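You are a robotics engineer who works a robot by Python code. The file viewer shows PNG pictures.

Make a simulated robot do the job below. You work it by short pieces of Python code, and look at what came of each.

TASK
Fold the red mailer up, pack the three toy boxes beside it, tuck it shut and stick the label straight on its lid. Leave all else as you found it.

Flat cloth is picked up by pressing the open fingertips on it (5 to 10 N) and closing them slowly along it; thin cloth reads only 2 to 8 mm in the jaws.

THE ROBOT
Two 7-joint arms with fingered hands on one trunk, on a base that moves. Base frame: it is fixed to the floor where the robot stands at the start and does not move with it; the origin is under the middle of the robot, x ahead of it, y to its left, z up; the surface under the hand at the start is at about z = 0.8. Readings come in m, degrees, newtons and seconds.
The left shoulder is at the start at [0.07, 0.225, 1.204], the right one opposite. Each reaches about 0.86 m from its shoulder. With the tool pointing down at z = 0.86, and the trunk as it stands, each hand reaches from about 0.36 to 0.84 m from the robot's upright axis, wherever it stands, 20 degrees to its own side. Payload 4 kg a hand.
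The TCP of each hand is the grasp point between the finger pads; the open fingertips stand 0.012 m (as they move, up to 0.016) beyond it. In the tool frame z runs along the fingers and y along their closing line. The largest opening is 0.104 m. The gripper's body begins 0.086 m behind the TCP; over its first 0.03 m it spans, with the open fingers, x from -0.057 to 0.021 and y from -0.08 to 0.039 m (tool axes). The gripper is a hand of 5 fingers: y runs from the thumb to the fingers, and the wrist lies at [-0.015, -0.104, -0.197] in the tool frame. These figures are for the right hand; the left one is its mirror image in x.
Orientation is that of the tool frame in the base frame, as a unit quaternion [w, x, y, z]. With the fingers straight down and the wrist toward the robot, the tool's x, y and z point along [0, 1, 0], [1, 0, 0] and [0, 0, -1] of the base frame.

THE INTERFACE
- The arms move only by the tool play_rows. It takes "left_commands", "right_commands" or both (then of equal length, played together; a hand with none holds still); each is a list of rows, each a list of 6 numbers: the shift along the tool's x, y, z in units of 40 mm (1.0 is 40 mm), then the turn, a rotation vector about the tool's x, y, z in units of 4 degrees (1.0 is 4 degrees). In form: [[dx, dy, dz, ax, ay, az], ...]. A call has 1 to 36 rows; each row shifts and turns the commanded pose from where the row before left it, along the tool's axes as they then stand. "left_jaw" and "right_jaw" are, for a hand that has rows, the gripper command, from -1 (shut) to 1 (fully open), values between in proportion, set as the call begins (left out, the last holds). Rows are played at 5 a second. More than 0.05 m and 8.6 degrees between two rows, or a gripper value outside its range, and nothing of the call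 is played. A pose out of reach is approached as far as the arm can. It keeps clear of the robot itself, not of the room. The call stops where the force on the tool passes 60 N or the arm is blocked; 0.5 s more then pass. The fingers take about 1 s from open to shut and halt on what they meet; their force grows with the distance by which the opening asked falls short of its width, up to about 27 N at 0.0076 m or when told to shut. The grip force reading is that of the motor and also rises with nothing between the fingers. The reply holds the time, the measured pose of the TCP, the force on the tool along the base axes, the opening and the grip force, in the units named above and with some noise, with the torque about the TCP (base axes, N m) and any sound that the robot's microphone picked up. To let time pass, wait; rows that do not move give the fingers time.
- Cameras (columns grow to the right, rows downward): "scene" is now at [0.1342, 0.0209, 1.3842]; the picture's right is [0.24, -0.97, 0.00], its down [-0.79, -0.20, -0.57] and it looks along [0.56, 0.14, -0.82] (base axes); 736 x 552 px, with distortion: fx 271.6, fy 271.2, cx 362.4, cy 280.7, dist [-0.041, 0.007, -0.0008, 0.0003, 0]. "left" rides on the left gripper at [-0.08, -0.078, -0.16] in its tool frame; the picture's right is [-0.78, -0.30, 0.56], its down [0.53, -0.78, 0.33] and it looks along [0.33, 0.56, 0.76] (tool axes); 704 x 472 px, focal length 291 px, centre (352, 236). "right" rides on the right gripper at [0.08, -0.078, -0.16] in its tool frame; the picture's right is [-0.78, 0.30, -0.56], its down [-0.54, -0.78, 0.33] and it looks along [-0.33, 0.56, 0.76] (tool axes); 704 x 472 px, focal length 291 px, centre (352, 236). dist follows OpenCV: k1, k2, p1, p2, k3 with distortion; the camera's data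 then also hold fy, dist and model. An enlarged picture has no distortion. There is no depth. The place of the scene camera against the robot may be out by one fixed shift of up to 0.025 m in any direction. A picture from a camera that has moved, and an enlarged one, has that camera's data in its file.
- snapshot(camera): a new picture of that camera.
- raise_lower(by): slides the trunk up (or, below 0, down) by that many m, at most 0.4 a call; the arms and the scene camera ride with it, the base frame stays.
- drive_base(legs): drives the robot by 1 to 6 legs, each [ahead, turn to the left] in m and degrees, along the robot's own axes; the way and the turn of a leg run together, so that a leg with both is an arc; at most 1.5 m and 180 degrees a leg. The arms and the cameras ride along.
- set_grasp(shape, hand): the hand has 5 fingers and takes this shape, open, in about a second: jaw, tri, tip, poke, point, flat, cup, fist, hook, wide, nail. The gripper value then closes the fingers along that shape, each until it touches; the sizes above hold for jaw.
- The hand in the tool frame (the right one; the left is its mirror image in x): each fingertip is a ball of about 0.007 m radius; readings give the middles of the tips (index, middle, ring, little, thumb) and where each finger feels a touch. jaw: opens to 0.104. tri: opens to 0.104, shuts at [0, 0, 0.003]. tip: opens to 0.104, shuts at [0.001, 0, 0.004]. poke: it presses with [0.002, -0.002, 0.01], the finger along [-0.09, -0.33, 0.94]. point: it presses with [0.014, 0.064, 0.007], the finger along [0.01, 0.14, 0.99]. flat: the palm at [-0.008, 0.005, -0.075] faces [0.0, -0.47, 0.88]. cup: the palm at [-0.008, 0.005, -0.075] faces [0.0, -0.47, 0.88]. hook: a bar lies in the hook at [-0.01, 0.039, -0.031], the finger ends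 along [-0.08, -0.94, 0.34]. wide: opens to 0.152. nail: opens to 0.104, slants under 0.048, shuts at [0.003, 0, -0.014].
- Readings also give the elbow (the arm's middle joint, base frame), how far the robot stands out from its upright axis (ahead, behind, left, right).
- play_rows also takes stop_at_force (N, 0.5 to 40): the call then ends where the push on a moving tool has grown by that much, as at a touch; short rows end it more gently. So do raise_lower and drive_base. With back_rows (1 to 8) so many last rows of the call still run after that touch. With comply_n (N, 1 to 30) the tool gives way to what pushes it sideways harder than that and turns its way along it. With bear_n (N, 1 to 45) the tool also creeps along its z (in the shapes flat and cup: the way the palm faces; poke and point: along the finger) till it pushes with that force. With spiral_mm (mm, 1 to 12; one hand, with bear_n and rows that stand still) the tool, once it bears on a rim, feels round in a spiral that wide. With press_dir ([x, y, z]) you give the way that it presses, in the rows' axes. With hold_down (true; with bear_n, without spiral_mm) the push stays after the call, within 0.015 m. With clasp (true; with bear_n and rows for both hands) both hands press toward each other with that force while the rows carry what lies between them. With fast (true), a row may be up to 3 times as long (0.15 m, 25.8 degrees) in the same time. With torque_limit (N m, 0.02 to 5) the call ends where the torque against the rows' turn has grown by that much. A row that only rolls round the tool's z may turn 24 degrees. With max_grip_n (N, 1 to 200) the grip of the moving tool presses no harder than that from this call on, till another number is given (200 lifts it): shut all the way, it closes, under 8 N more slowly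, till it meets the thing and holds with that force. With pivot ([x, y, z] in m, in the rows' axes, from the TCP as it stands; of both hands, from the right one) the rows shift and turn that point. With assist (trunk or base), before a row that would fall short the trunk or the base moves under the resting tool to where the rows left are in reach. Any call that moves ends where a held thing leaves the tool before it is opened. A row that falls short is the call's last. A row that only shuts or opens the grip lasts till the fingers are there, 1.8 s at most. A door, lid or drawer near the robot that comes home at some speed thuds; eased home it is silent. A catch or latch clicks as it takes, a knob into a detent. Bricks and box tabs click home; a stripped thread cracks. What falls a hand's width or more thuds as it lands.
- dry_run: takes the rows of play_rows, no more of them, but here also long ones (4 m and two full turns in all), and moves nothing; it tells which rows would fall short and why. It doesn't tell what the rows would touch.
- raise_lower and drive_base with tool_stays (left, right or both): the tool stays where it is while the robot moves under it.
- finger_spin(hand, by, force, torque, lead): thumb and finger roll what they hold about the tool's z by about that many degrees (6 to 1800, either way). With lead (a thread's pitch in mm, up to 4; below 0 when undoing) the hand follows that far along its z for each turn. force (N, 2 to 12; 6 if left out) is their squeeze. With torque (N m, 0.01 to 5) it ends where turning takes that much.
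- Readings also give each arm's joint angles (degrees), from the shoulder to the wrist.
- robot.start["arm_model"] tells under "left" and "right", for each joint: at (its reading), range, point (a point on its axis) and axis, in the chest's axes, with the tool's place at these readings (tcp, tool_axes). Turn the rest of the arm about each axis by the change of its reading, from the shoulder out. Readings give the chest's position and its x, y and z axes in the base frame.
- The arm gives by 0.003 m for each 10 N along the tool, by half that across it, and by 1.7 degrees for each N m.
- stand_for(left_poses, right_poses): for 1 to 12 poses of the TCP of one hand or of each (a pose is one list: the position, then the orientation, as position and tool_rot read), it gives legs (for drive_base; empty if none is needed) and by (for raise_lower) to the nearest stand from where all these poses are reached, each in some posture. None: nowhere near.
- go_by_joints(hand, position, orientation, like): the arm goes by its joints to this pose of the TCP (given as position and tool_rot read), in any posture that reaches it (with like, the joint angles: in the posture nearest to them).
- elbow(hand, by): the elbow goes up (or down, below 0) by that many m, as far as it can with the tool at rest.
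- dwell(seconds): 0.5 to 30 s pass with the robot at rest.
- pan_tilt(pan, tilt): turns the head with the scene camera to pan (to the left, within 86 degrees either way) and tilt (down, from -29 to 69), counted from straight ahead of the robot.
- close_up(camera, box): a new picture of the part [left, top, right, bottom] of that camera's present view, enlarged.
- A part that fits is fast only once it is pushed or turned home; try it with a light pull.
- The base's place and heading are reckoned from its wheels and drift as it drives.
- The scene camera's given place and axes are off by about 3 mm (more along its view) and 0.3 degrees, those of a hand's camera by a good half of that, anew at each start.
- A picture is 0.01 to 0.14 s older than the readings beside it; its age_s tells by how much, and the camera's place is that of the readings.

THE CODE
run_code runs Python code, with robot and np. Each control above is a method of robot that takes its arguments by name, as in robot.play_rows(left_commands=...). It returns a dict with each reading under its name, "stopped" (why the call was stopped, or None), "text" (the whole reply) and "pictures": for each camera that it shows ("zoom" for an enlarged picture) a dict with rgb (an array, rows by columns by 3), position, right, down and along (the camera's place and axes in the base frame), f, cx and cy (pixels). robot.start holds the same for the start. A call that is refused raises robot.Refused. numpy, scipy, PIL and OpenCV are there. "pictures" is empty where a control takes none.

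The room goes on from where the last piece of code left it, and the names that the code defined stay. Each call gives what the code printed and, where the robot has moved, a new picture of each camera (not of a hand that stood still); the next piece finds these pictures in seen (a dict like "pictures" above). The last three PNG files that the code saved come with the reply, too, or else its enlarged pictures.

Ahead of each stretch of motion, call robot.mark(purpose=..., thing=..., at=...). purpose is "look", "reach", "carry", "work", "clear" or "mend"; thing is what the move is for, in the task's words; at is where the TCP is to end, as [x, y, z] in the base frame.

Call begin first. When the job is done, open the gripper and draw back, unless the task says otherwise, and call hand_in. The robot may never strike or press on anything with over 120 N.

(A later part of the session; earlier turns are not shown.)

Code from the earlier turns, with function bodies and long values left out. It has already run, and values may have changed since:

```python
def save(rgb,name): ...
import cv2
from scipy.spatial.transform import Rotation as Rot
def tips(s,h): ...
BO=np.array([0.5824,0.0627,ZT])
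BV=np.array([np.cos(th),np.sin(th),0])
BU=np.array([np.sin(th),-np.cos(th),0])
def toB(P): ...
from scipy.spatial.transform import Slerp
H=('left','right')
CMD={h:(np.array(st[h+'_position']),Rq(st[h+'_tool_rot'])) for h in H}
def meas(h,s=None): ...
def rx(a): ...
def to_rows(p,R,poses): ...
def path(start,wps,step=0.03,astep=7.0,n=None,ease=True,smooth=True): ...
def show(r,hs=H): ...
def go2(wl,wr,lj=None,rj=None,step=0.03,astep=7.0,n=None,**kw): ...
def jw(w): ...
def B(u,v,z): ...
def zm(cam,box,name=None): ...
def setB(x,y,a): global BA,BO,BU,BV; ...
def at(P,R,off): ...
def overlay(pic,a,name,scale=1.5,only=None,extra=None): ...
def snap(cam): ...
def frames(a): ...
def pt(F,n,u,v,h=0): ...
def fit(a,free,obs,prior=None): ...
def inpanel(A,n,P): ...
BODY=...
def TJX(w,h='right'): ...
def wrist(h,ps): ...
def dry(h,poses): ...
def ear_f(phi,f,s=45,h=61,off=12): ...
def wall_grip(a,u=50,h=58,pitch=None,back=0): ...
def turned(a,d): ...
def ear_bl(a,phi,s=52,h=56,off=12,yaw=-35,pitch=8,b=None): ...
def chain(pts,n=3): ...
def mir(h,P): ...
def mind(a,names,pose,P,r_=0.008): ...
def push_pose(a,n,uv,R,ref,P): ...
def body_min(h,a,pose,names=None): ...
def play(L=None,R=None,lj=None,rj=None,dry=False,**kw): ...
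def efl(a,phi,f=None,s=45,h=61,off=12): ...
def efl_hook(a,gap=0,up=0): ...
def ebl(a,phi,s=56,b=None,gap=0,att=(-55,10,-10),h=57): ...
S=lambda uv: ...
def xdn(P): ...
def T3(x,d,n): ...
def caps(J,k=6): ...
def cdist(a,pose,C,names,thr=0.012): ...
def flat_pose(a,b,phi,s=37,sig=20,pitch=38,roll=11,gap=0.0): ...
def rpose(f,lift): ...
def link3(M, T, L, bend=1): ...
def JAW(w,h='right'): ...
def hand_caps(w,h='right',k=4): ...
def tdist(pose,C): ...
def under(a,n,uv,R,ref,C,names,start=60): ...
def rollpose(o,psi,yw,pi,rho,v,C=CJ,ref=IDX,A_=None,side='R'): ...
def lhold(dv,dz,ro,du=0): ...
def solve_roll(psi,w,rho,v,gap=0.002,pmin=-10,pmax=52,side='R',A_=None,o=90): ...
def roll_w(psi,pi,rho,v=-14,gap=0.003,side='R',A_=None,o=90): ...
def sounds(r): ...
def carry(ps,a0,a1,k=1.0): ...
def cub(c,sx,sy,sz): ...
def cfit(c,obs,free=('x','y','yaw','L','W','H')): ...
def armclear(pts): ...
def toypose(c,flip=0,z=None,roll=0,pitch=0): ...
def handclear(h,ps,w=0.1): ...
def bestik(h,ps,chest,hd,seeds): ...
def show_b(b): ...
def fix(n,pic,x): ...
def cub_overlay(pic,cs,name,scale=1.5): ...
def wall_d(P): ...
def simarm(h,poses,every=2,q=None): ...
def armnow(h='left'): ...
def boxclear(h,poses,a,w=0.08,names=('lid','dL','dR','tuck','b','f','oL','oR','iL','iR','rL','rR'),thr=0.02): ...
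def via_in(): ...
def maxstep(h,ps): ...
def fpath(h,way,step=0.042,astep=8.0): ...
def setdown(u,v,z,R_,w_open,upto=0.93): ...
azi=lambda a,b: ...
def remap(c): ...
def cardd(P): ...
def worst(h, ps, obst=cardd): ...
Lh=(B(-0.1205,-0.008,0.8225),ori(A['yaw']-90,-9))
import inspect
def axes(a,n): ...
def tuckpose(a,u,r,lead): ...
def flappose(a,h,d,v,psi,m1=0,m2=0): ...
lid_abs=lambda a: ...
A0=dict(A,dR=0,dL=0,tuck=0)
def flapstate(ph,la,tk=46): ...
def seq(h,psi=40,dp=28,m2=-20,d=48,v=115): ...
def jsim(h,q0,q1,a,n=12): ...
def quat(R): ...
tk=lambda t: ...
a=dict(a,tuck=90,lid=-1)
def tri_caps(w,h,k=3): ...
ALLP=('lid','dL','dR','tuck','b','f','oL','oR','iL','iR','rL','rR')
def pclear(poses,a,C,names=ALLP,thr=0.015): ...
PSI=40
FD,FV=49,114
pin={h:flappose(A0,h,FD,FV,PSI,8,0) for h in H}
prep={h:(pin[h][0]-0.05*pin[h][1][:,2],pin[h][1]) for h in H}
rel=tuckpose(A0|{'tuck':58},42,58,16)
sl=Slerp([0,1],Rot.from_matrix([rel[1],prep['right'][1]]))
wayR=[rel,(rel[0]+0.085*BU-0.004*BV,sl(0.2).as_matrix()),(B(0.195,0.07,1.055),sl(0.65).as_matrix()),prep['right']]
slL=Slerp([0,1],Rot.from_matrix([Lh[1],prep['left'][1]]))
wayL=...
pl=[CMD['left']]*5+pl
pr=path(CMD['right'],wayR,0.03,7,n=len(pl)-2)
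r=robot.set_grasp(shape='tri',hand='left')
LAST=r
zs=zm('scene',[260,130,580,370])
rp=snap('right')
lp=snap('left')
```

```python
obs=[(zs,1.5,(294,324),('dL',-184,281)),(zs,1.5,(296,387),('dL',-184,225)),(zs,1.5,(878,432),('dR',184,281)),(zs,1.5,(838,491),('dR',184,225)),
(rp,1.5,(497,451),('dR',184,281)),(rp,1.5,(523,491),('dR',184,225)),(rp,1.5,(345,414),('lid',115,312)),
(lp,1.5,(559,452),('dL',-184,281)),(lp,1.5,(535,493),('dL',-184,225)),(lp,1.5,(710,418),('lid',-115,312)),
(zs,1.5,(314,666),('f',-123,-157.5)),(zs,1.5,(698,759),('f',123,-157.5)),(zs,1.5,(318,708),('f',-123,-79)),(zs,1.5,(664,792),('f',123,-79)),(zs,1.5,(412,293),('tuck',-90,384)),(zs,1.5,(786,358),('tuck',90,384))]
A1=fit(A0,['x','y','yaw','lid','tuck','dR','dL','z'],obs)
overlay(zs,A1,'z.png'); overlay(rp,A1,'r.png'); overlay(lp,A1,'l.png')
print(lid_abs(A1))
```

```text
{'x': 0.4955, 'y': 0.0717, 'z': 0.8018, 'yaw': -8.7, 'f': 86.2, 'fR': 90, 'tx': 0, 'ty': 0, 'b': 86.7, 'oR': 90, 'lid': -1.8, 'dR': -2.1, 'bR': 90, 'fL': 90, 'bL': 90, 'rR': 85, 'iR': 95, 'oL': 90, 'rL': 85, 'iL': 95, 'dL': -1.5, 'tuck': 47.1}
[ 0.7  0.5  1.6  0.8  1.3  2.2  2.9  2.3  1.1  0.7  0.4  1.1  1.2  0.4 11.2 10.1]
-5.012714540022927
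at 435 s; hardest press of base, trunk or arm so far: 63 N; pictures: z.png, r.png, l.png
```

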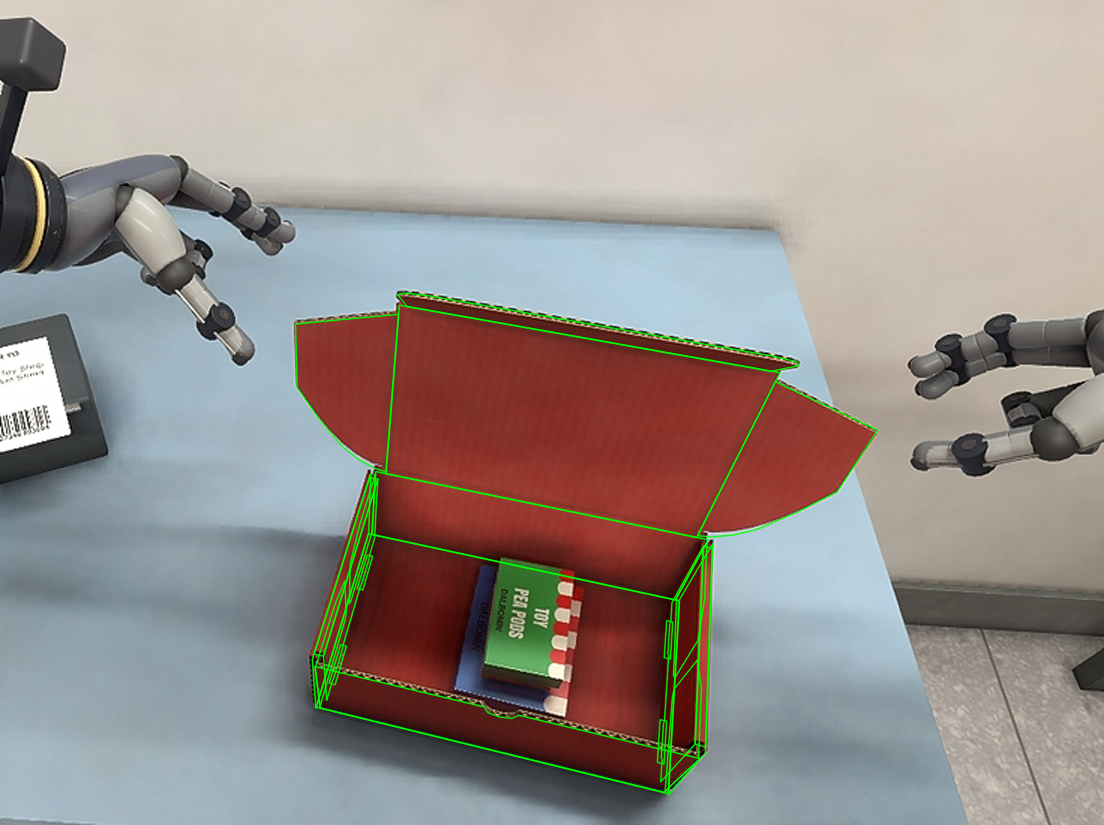

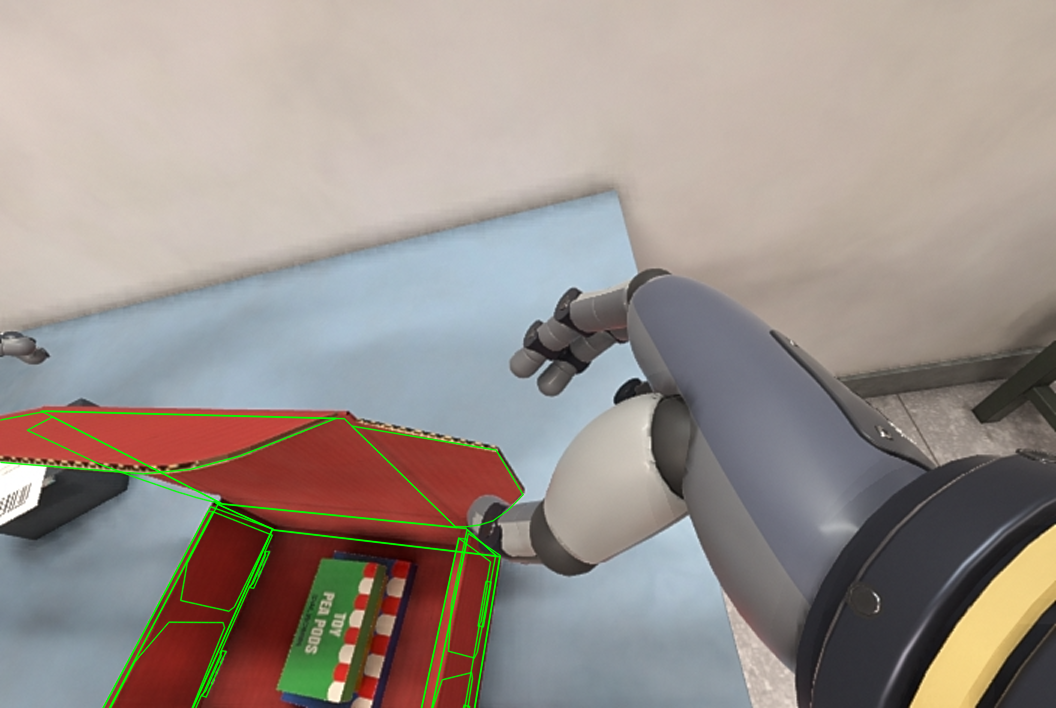

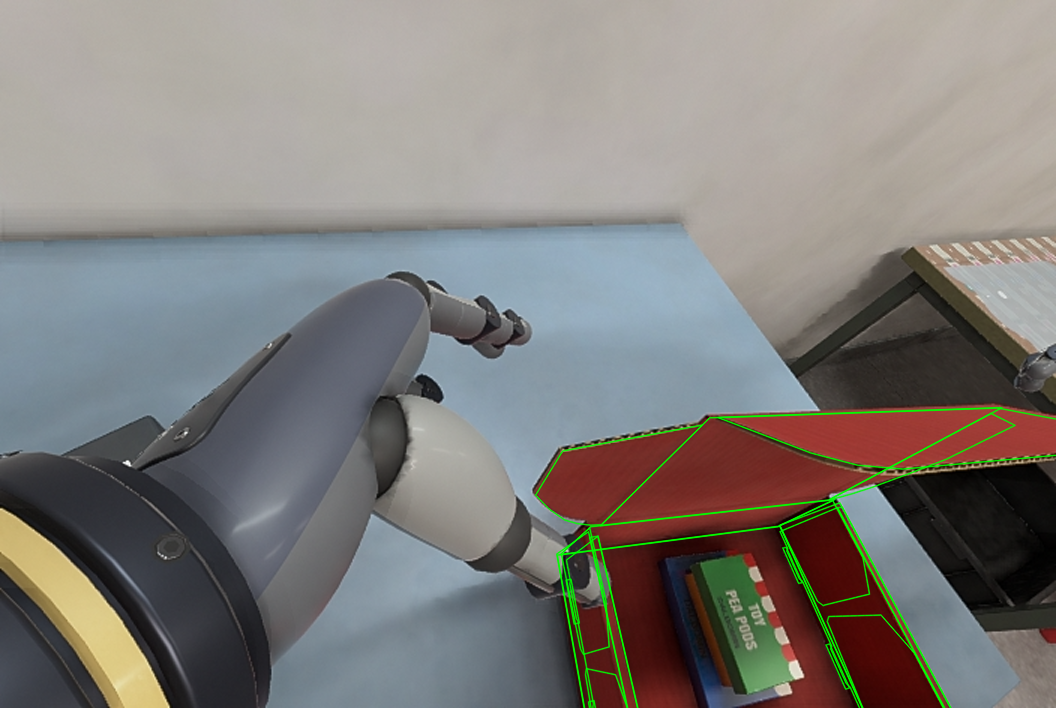

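```python
A0=dict(A1,dR=-1,dL=-1,tuck=46); setB(A0['x'],A0['y'],A0['yaw'])
def flappose(a,h,d,v,psi,m1=0,m2=0):
    n='dR' if h=='right' else 'dL'; s=1 if h=='right' else -1
    F=frames(a); P=pt(F,n,s*(115+d),157.5+v,0)
    a2=dict(a); a2[n]=a.get(n,0)+m1; F2=frames(a2); M=F2[n][:3,:3]; ev=F2['lid'][:3,1]; ed=M[:,1]; y=-M[:,2]
    z=-(np.cos(np.radians(psi))*ed+np.sin(np.radians(psi))*ev); R=np.c_[np.cross(y,z),y,z]@rx(-m2)
    return at(P,R,np.array([0,0,0.003]))
def flapstate(ph,la,a=None): a=a or A0; return dict(a,dR=ph,dL=ph,lid=la+90-a['b'])
def ph1(h,ph,psi=40,m2=-24,phe=97,d=49,v=114,a=None):
    la=np.interp(ph,[0,60,phe],[-5,-4,0]); m1=np.interp(ph,[-1,10,25,55,70],[8,24,24,10,0]); mm=np.interp(ph,[55,phe],[0,m2])
    return flappose(flapstate(ph,la,a),h,d,v,psi,m1,mm)
def ph2(h,la,psi=40,m2=-24,phe=97,dp=26,d=49,v=114,a=None):
    return flappose(flapstate(np.interp(la,[0,25,48],[phe,phe,phe-2]),la,a),h,d,v,psi+dp*la/48,0,m2)
PH=[2,5,9,14,20,27,35,44,53,62,71,80,88,94,97]; LA=[3,8,14,21,28,35,42,48]
for m2 in(-20,-25):
    S_={h:[ph1(h,-1,m2=m2)]+[ph1(h,p_,m2=m2) for p_ in PH]+[ph2(h,l_,m2=m2) for l_ in LA] for h in H}
    r=robot.dry_run(left_commands=to_rows(*CMD['left'],S_['left']),right_commands=to_rows(*CMD['right'],S_['right'])); print(m2,r['text'].split('left fingertips')[0])
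    print([np.round(toB(wrist('right',p_)),3) for p_ in S_['right'][-9::2]])
    a=flapstate(95,48); print(cdist(a,S_['right'][-1],tri_caps(0.0,'right'),ALLP,0.03))
```

```text
-20 every row is in reach

[array([ 0.058, -0.141,  1.126]), array([ 0.059, -0.165,  1.107]), array([ 0.061, -0.199,  1.071]), array([ 0.067, -0.229,  1.025]), array([ 0.072, -0.249,  0.977])]
{'idx/dR': np.float64(-3.4), 'mid/dR': np.float64(-3.8), 'mid/oR': np.float64(19.4), 'mid/rR': np.float64(17.2), 'mid/iR': np.float64(18.5), 'ring/f': np.float64(19.0), 'ring/oR': np.float64(14.5), 'ring/rR': np.float64(13.4), 'ring/iR': np.float64(16.8), 'ring/dR': np.float64(17.4), 'lit/f': np.float64(6.5), 'lit/oR': np.float64(6.0), 'lit/iR': np.float64(10.7), 'lit/rR': np.float64(7.4), 'thb/tuck': np.float64(13.9), 'thb/dR': np.float64(-0.8)}
-25 every row is in reach

[array([ 0.077, -0.145,  1.127]), array([ 0.078, -0.168,  1.108]), array([ 0.081, -0.203,  1.071]), array([ 0.086, -0.232,  1.024]), array([ 0.092, -0.252,  0.976])]
{'idx/dR': np.float64(-3.7), 'mid/dR': np.float64(-4.1), 'mid/oR': np.float64(18.9), 'mid/rR': np.float64(16.9), 'mid/iR': np.float64(18.4), 'ring/oR': np.float64(14.4), 'ring/rR': np.float64(13.5), 'ring/iR': np.float64(17.1), 'ring/dR': np.float64(18.2), 'ring/f': np.float64(19.2), 'lit/f': np.float64(6.4), 'lit/oR': np.float64(5.5), 'lit/iR': np.float64(10.6), 'lit/rR': np.float64(6.9), 'thb/tuck': np.float64(16.5), 'thb/dR': np.float64(-1.4)}
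at 437 s; hardest press of base, trunk or arm so far: 63 N; pictures: scene
```

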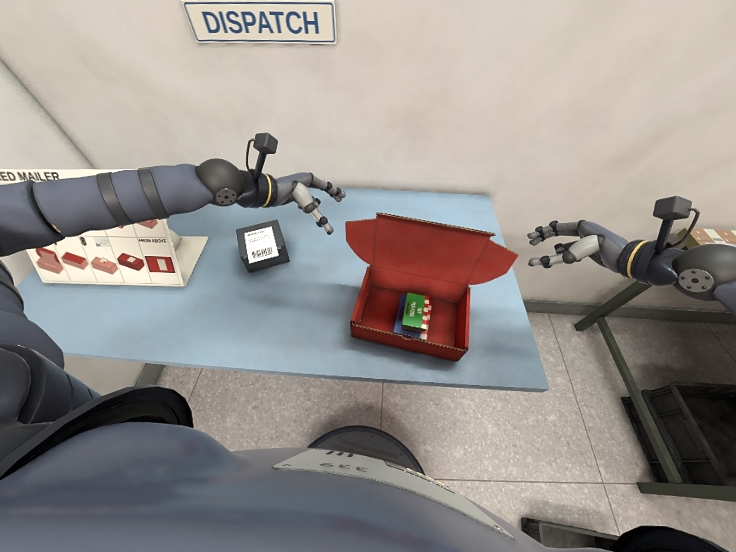

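```python
M2=-25
P0={h:ph1(h,-1,m2=M2) for h in H}
robot.mark(purpose='reach',thing='both dust flaps of the red mailer',at=[float(x) for x in P0['right'][0]])
r=go2([P0['left']],[P0['right']],lj=jw(0.03),rj=jw(0.03),step=0.014)
r=play(L=[CMD['left']],R=[CMD['right']],lj=-1,rj=-1,max_grip_n=20)
for h in H: print(h,[inpanel(A0,'dR' if h=='right' else 'dL',t) for t in tips(LAST,h)[[0,1,4]]])
```

```text
t 438.8 stopped: None
  left [0.6131 0.2207 0.9966] err [-0.8 -1.1  1. ] 0.1 F [0.1, -0.5, 0.1] w 0.0306 g 0.0
  right [ 0.5643 -0.108   0.9941] err [ 1.  -1.1 -1.5] 0.1 F [-0.7, -0.1, -0.2] w 0.0297 g 0.0
t 440.9 stopped: None
  left [0.6129 0.221  0.9961] err [-1.  -0.8  0.5] 0.2 F [-0.3, -1.1, -0.3] w 0.0002 g 19.9
  right [ 0.5637 -0.1073  0.9946] err [ 0.4 -0.4 -1. ] 0.2 F [0.4, 1.7, 0.7] w 0.0003 g 19.9
  | left_mean force: [0.16, 0.13, 0.1]
  | left_touch: [[-0.0092, -0.0015, 0.0043], [0.0106, 0.001, 0.0033], -, -, [-0.0007, -0.0034, 0.0034]]
  | right_mean force: [-0.03, 0.04, 0.03]
  | right_touch: [[0.0073, -0.0006, 0.0032], [-0.0104, 0.0014, 0.0039], -, -, [0.0003, -0.0032, 0.003]]
left [array([-158. ,  278.2,   -3. ]), array([-170.5,  264.9,   -3.3]), array([-162.3,  272.5,    8.6])]
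right [array([159.7, 276.5,  -4.7]), array([168.5, 262. ,  -4.8]), array([163.7, 269.1,   7.7])]
at 441 s; hardest press of base, trunk or arm so far: 63 N; pictures: scene, right, left
```

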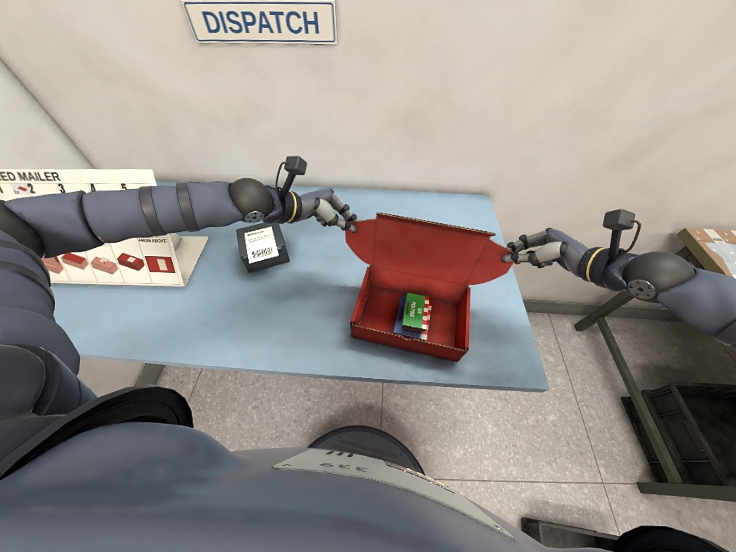

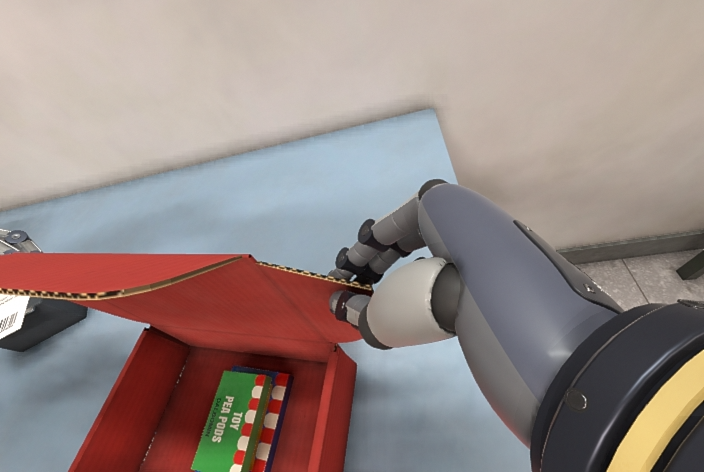

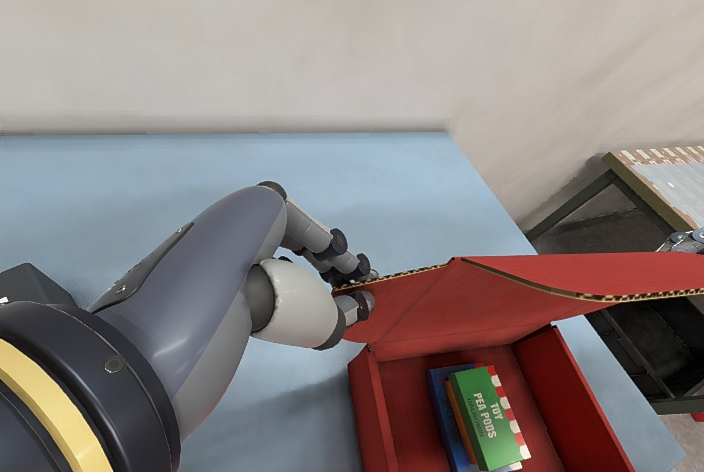

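```python
robot.mark(purpose='work',thing='fold both dust flaps of the red mailer in',at=[float(x) for x in ph1('right',97,m2=M2)[0]])
PHa=[1.5,4.5,8,13,19,26,33,41,49,56]
S_={h:[ph1(h,p_,m2=M2) for p_ in PHa] for h in H}
print([maxstep(h,S_[h]) for h in H])
r=play(L=S_['left'],R=S_['right'])
for h in H: print(r[h+'_wrist_torque'])
a=flapstate(52,-4); zs=zm('scene',[260,130,580,370]); rp=snap('right'); lp=snap('left')
overlay(zs,a,'z.png',only=['tuck','lid','dR','dL','f']); overlay(rp,a,'r.png',only=['tuck','lid','dR','dL','f','b']); overlay(lp,a,'l.png',only=['tuck','lid','dR','dL','f','b'])
```

```text
[(np.float64(0.007215116050777407), np.float64(8.591106762727193)), (np.float64(0.007215116050777541), np.float64(8.591106762727192))]
t 443.5 stopped: None
  left [0.5663 0.2083 1.0006] err [0.4 2.3 1.7] 0.7 F [1.2, 3.4, 0.2] w 0.0002 g 19.9
  right [ 0.5212 -0.08    0.999 ] err [-1.1 -2.6  0.1] 0.6 F [-1.4, -3.1, 0.6] w 0.0003 g 20.4
  | left_touch: [[-0.0117, 0.001, 0.0041], [0.0104, 0.0022, 0.0029], -, -, [0.0007, -0.0025, 0.0027]]
  | right_touch: [[0.0086, -0.0004, 0.002], [-0.0097, 0.003, 0.0044], -, -, [-0.0012, -0.0015, 0.0036]]
[0.06, 0.02, 0.02]
[-0.08, 0.01, 0.02]
at 443 s; hardest press of base, trunk or arm so far: 63 N; pictures: scene, right, left, z.png, r.png, l.png
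```

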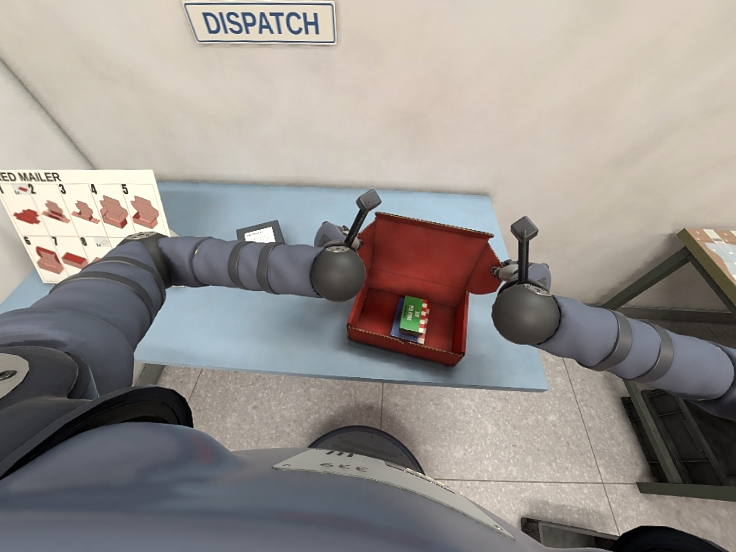

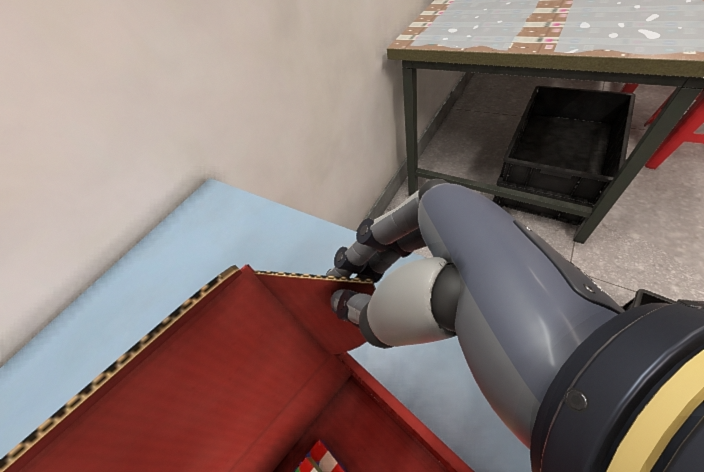

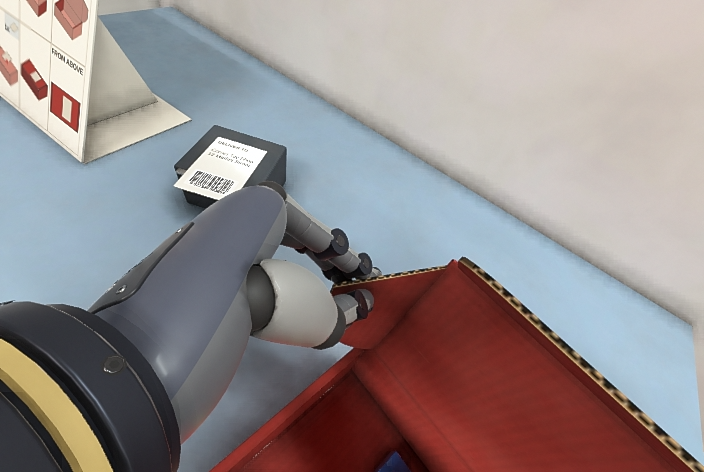

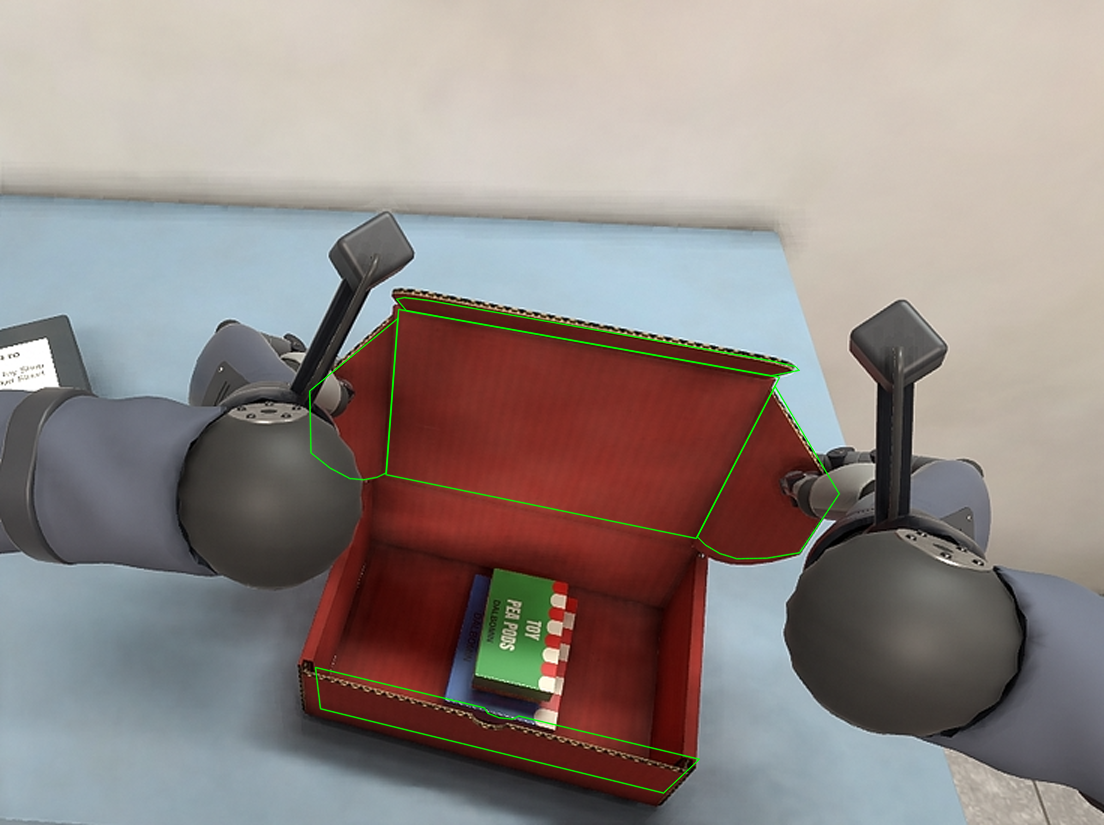

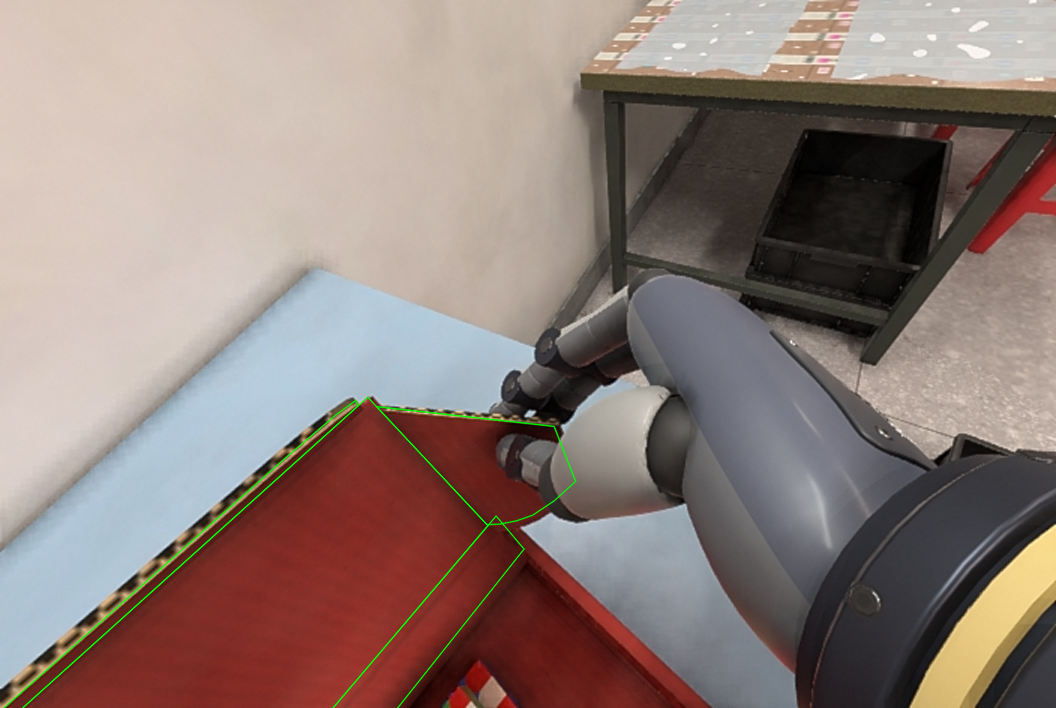

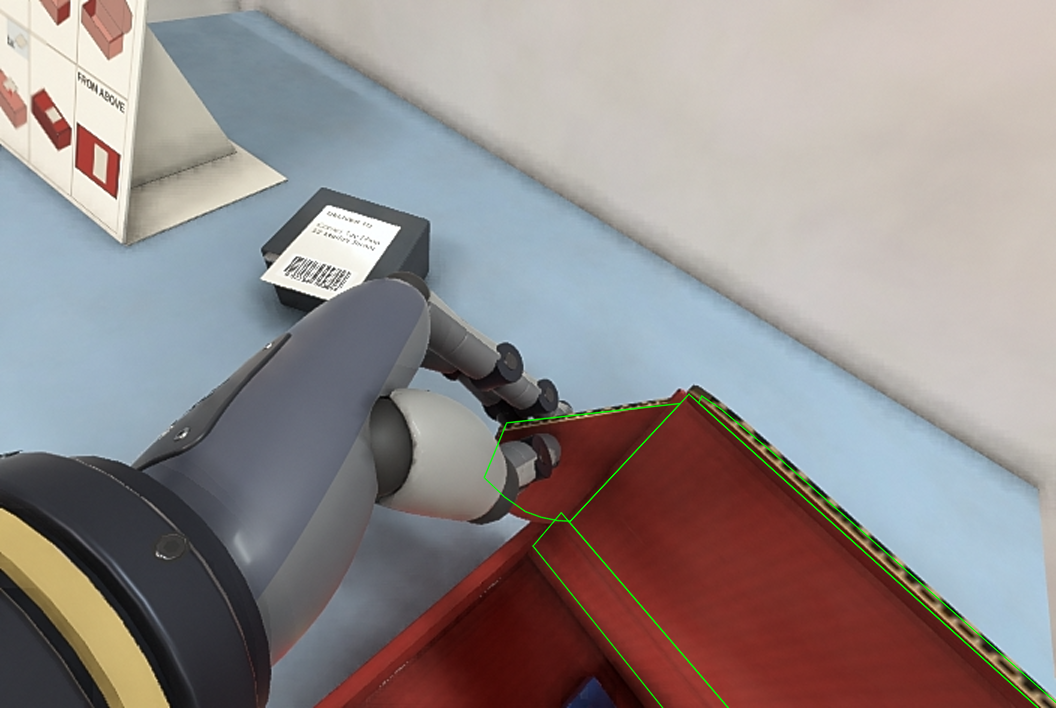

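```python
lp_disp=zm('left',[150,100,330,220],'disp1.png')
obs=[(zs,1.5,(307,668),('f',-123,-157.5)),(zs,1.5,(691,770),('f',123,-157.5)),(zs,1.5,(309,712),('f',-123,-79)),(zs,1.5,(659,804),('f',123,-79)),
(rp,1.5,(371,398),('lid',115,312)),(lp,1.5,(686,391),('lid',-115,312)),(rp,1.5,(562,424),('dR',184,281)),(lp,1.5,(500,427),('dL',-184,281)),(zs,1.5,(394,305),('lid',-115,312)),(zs,1.5,(778,375),('lid',115,312))]
A2=fit(a,['x','y','yaw','lid','dR','dL'],obs)
overlay(zs,A2,'z.png'); overlay(rp,A2,'r.png')
print(lid_abs(A2))
for h in H: print(h,inpanel(A2,'dR' if h=='right' else 'dL',meas(h)[0]+meas(h)[1]@np.array([0,0,0.003])))
```

```text
{'x': 0.4899, 'y': 0.0754, 'z': 0.8018, 'yaw': -9.7, 'f': 86.2, 'fR': 90, 'tx': 0, 'ty': 0, 'b': 86.7, 'oR': 90, 'lid': -2.5, 'dR': 47.9, 'bR': 90, 'fL': 90, 'bL': 90, 'rR': 85, 'iR': 95, 'oL': 90, 'rL': 85, 'iL': 95, 'dL': 55.8, 'tuck': 46}
[2.  0.4 2.7 2.  3.8 0.6 1.7 3.2 3.  4.1]
-5.712440102696306
left [-163.9  272.4   -0.5]
right [163.1 271.2   0.5]
at 443 s; hardest press of base, trunk or arm so far: 63 N; pictures: disp1.png, z.png, r.png
```

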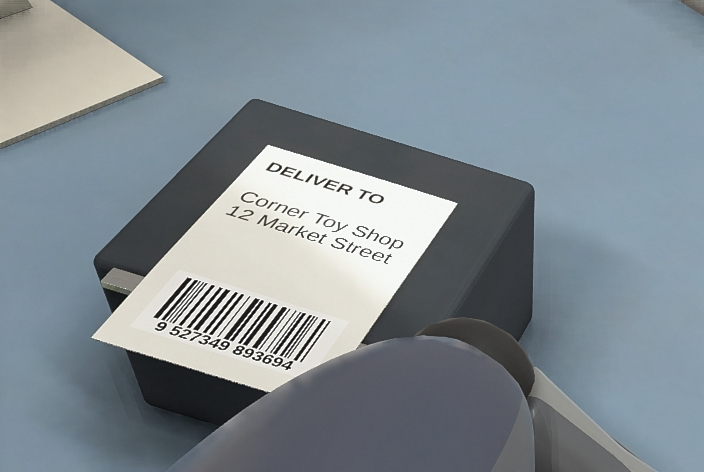

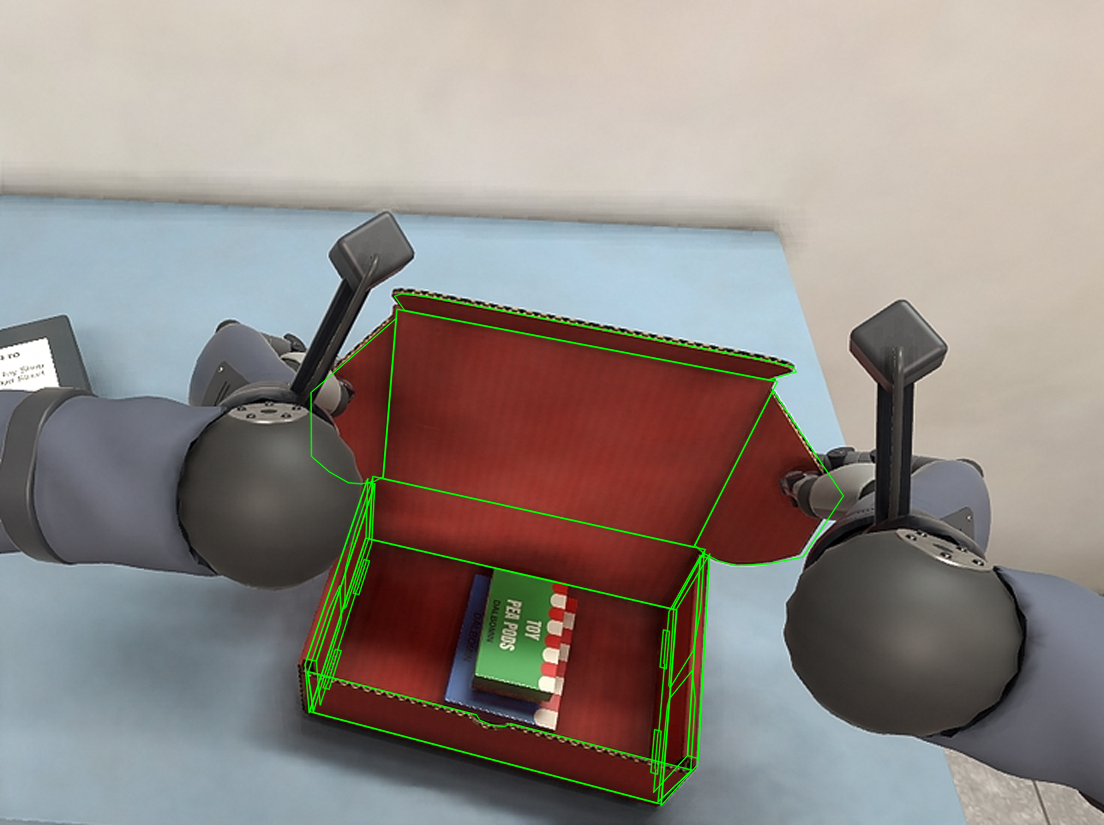

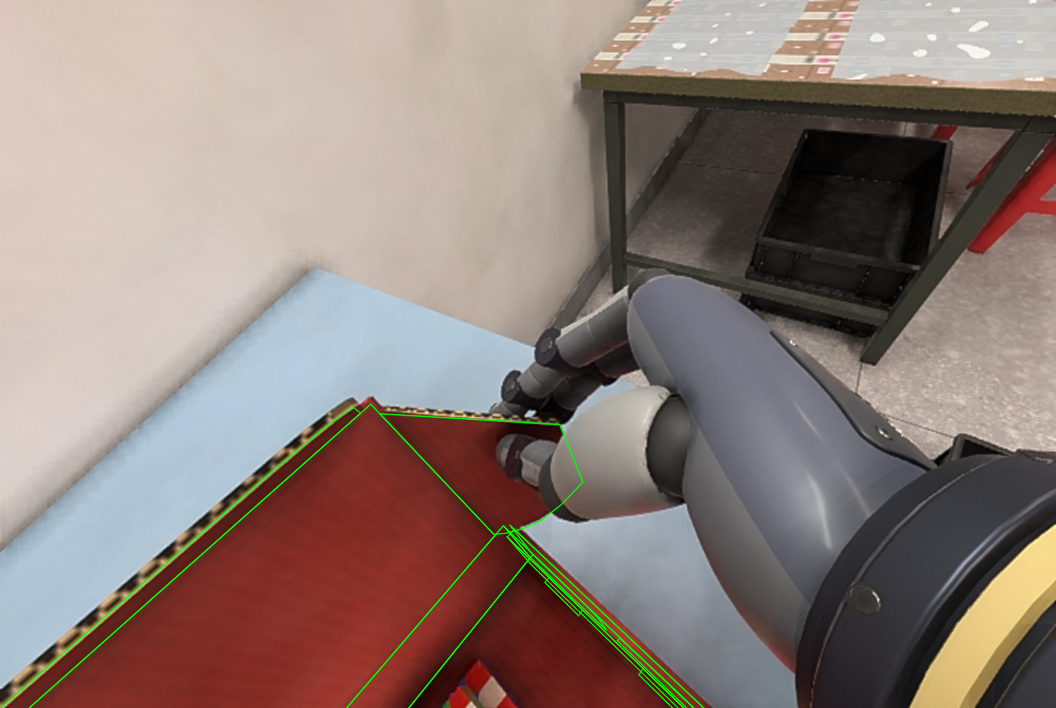

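```python
def mixA(a,b,t): return dict(a,x=a['x']+(b['x']-a['x'])*t,y=a['y']+(b['y']-a['y'])*t,yaw=a['yaw']+(b['yaw']-a['yaw'])*t)
PHb=[60,67,75,83,90,95,99]
S_={h:[ph1(h,p_,m2=M2,phe=99,a=mixA(A0,A2,(i+1)/len(PHb))) for i,p_ in enumerate(PHb)] for h in H}
print([maxstep(h,S_[h]) for h in H])
r=robot.dry_run(left_commands=to_rows(*CMD['left'],S_['left']),right_commands=to_rows(*CMD['right'],S_['right'])); print(r['text'].split('\n')[0])
assert r['text'].startswith('every')
r=play(L=S_['left'],R=S_['right'])
for h in H: print(r[h+'_wrist_torque'])
a=flapstate(94,0,A2); zs=zm('scene',[260,130,580,370]); rp=snap('right'); lp=snap('left')
overlay(zs,a,'z.png',only=['tuck','lid','dR','dL','f']); overlay(rp,a,'r.png',only=['tuck','lid','dR','dL','f','b']); overlay(lp,a,'l.png',only=['tuck','lid','dR','dL','f','b'])
```

```text
[(np.float64(0.0076558305104357325), np.float64(5.240883801304798)), (np.float64(0.008494255892847167), np.float64(5.473111929083188))]
every row is in reach
t 447.9 stopped: None
  left [0.5396 0.18   0.9966] err [-0.8  3.4  0.6] 0.7 F [1.2, 7.6, 1.7] w 0.0002 g 19.6
  right [ 0.5025 -0.0416  0.9963] err [-1.5 -4.8  0.3] 1.1 F [-1.9, -8.5, 1.1] w 0.0003 g 19.5
  | left_touch: [[-0.0095, -0.0009, 0.006], [0.0067, 0.0021, 0.0092], -, -, [-0.0005, -0.0062, -0.002]]
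  | right_touch: [[0.0076, 0.0, 0.005], [-0.0054, 0.0031, 0.0098], -, -, [0.001, -0.0076, -0.0075]]
[0.15, 0.03, 0.26]
[-0.46, 0.1, -0.34]
at 448 s; hardest press of base, trunk or arm so far: 63 N; pictures: scene, right, left, z.png, r.png, l.png
```

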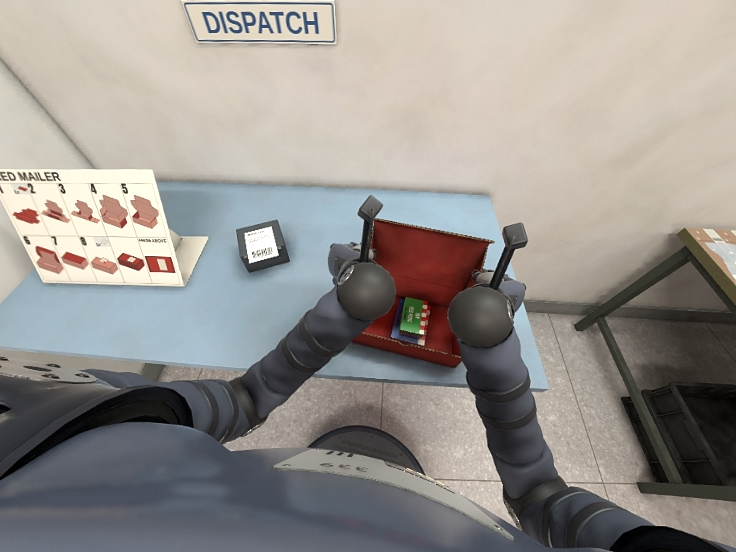

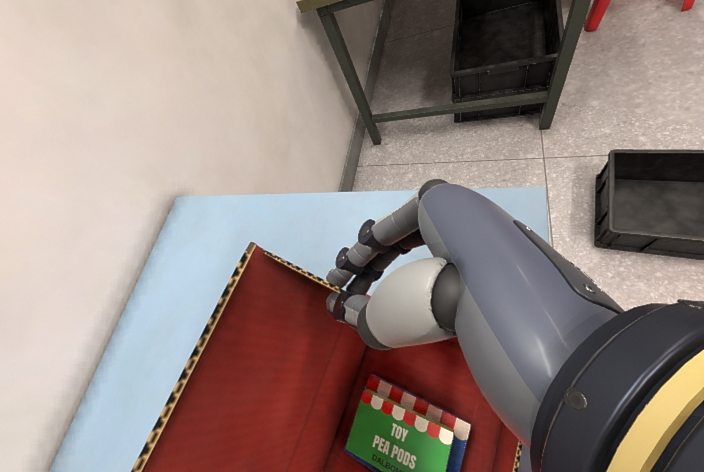

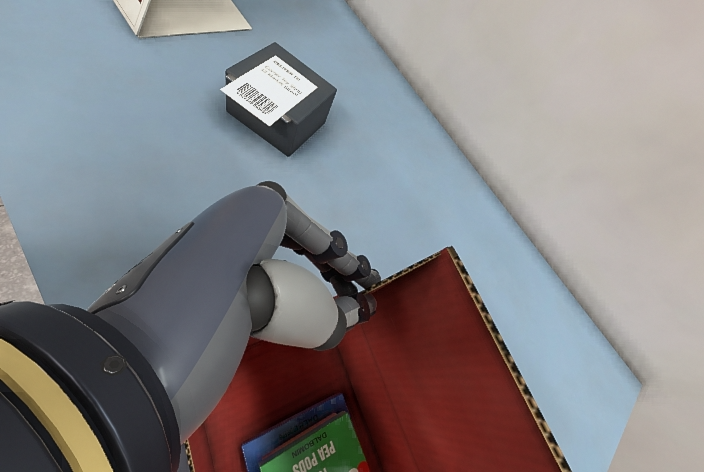

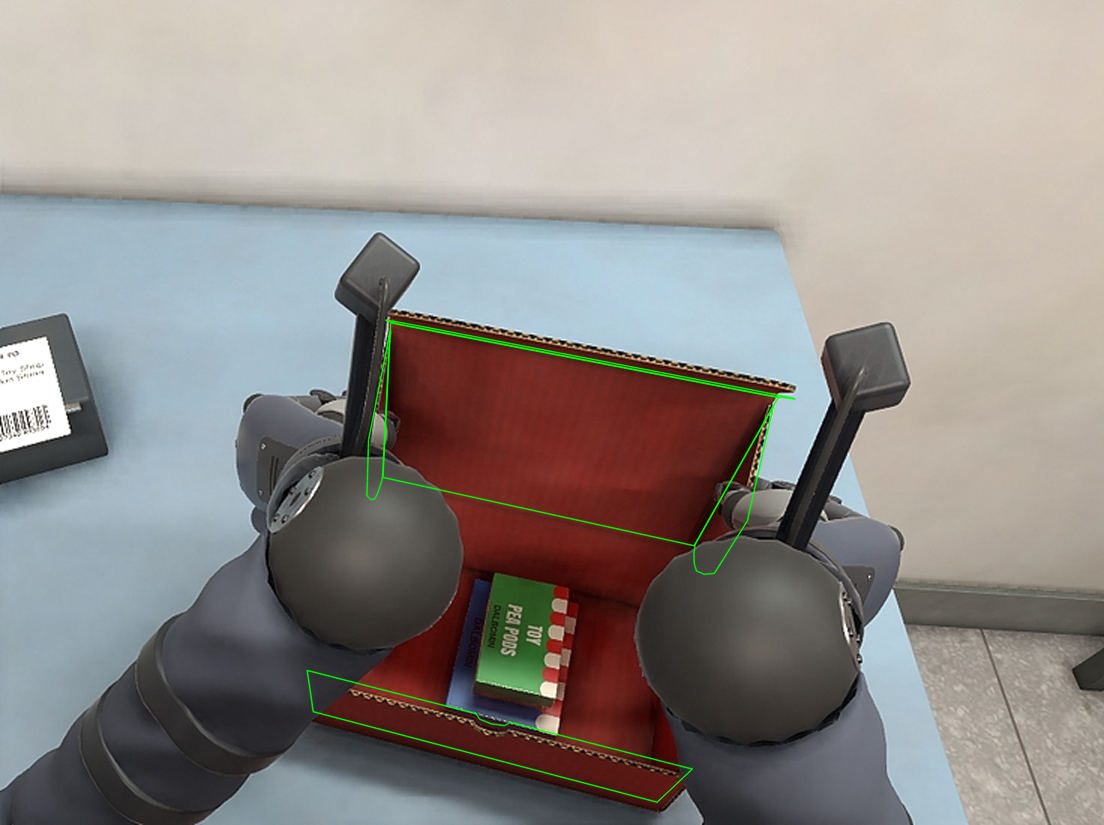

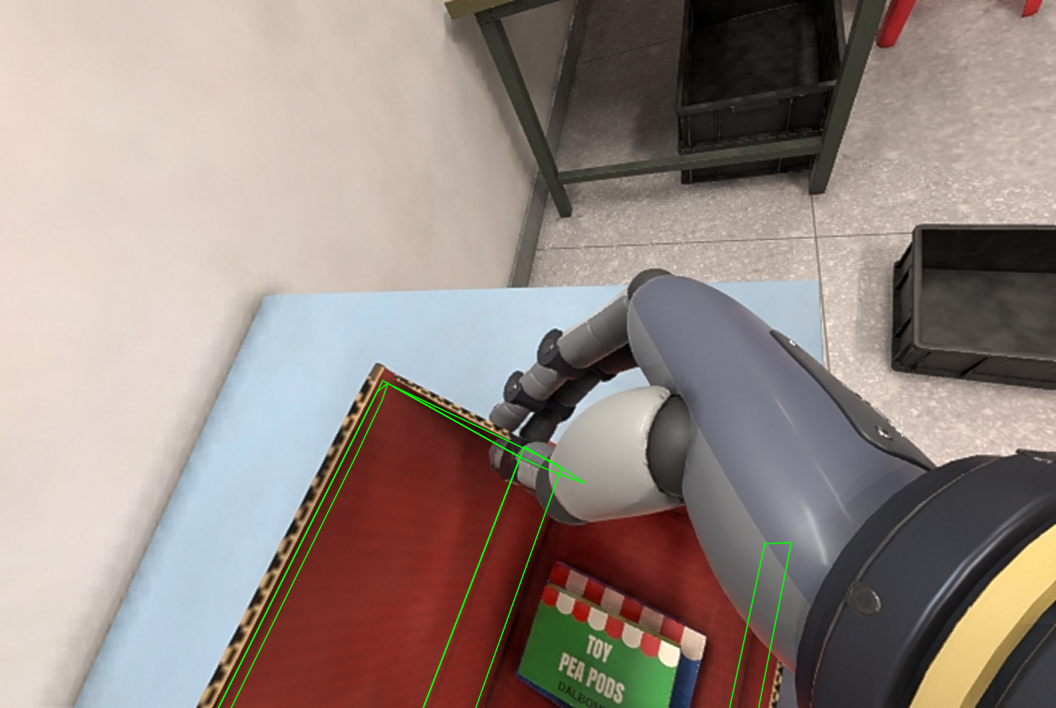

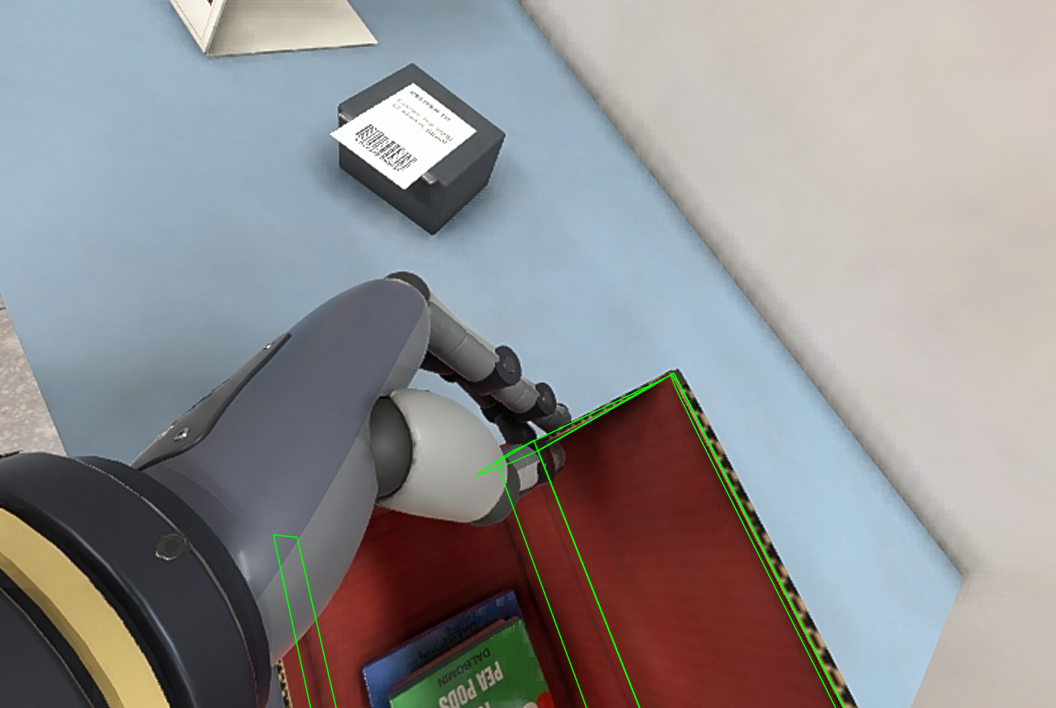

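```python
lp_disp2=zm('left',[200,30,380,165],'disp2.png')
zs2=zm('scene',[330,200,520,380]); save(cv2.resize(np.ascontiguousarray(zs2['rgb']).astype(np.uint8),None,fx=1.5,fy=1.5,interpolation=cv2.INTER_CUBIC),'z2.png')
obs=[(zs,1.5,(662,810),('f',123,-79)),(zs,1.5,(493,732),('f',0,-146.5)),(zs,1.5,(476,721),('f',-11,-157.5)),(zs,1.5,(511,731),('f',11,-157.5)),
(rp,1.5,(381,371),('lid',115,312)),(lp,1.5,(675,372),('lid',-115,312)),(zs,1.5,(776,392),('lid',115,312))]
A3=fit(dict(a,dR=95,dL=95),['x','y','yaw','lid'],obs)
print(lid_abs(A3))
for h in H:
    T=tips(LAST,h); c=0.25*(T[0]+T[1])+0.5*T[4]; l=inpanel(A3,'lid',c); print(h,l,'phi',np.degrees(np.arctan2(l[2],abs(l[0])-115)),'d',np.hypot(l[2],abs(l[0])-115), LAST[h+'_fingertips'])
overlay(zs,A3,'z.png')
```

```text
{'x': 0.4842, 'y': 0.0748, 'z': 0.8018, 'yaw': -9.3, 'f': 86.2, 'fR': 90, 'tx': 0, 'ty': 0, 'b': 86.7, 'oR': 90, 'lid': 0.5, 'dR': 95, 'bR': 90, 'fL': 90, 'bL': 90, 'rR': 85, 'iR': 95, 'oL': 90, 'rL': 85, 'iL': 95, 'dL': 95, 'tuck': 46}
[2.  0.3 1.2 0.7 4.1 1.5 2.5]
-2.7906470699095536
left [-109.4  270.8   48.9] phi 96.53301953318918 d 49.21960991312304 [[-0.0106, 0.003, 0.0049], [0.0092, 0.0049, 0.0025], [0.025, -0.004, -0.0648], [0.0369, -0.0045, -0.0709], [-0.0005, -0.009, 0.003]]
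right [109.8 270.3  50.4] phi 95.89062641620411 d 50.66754385205582 [[0.0079, 0.0053, 0.0028], [-0.0089, 0.0068, 0.0033], [-0.0258, -0.0037, -0.0665], [-0.0374, -0.0041, -0.0702], [0.0008, -0.0091, 0.002]]
at 448 s; hardest press of base, trunk or arm so far: 63 N; pictures: disp2.png, z2.png, z.png
```

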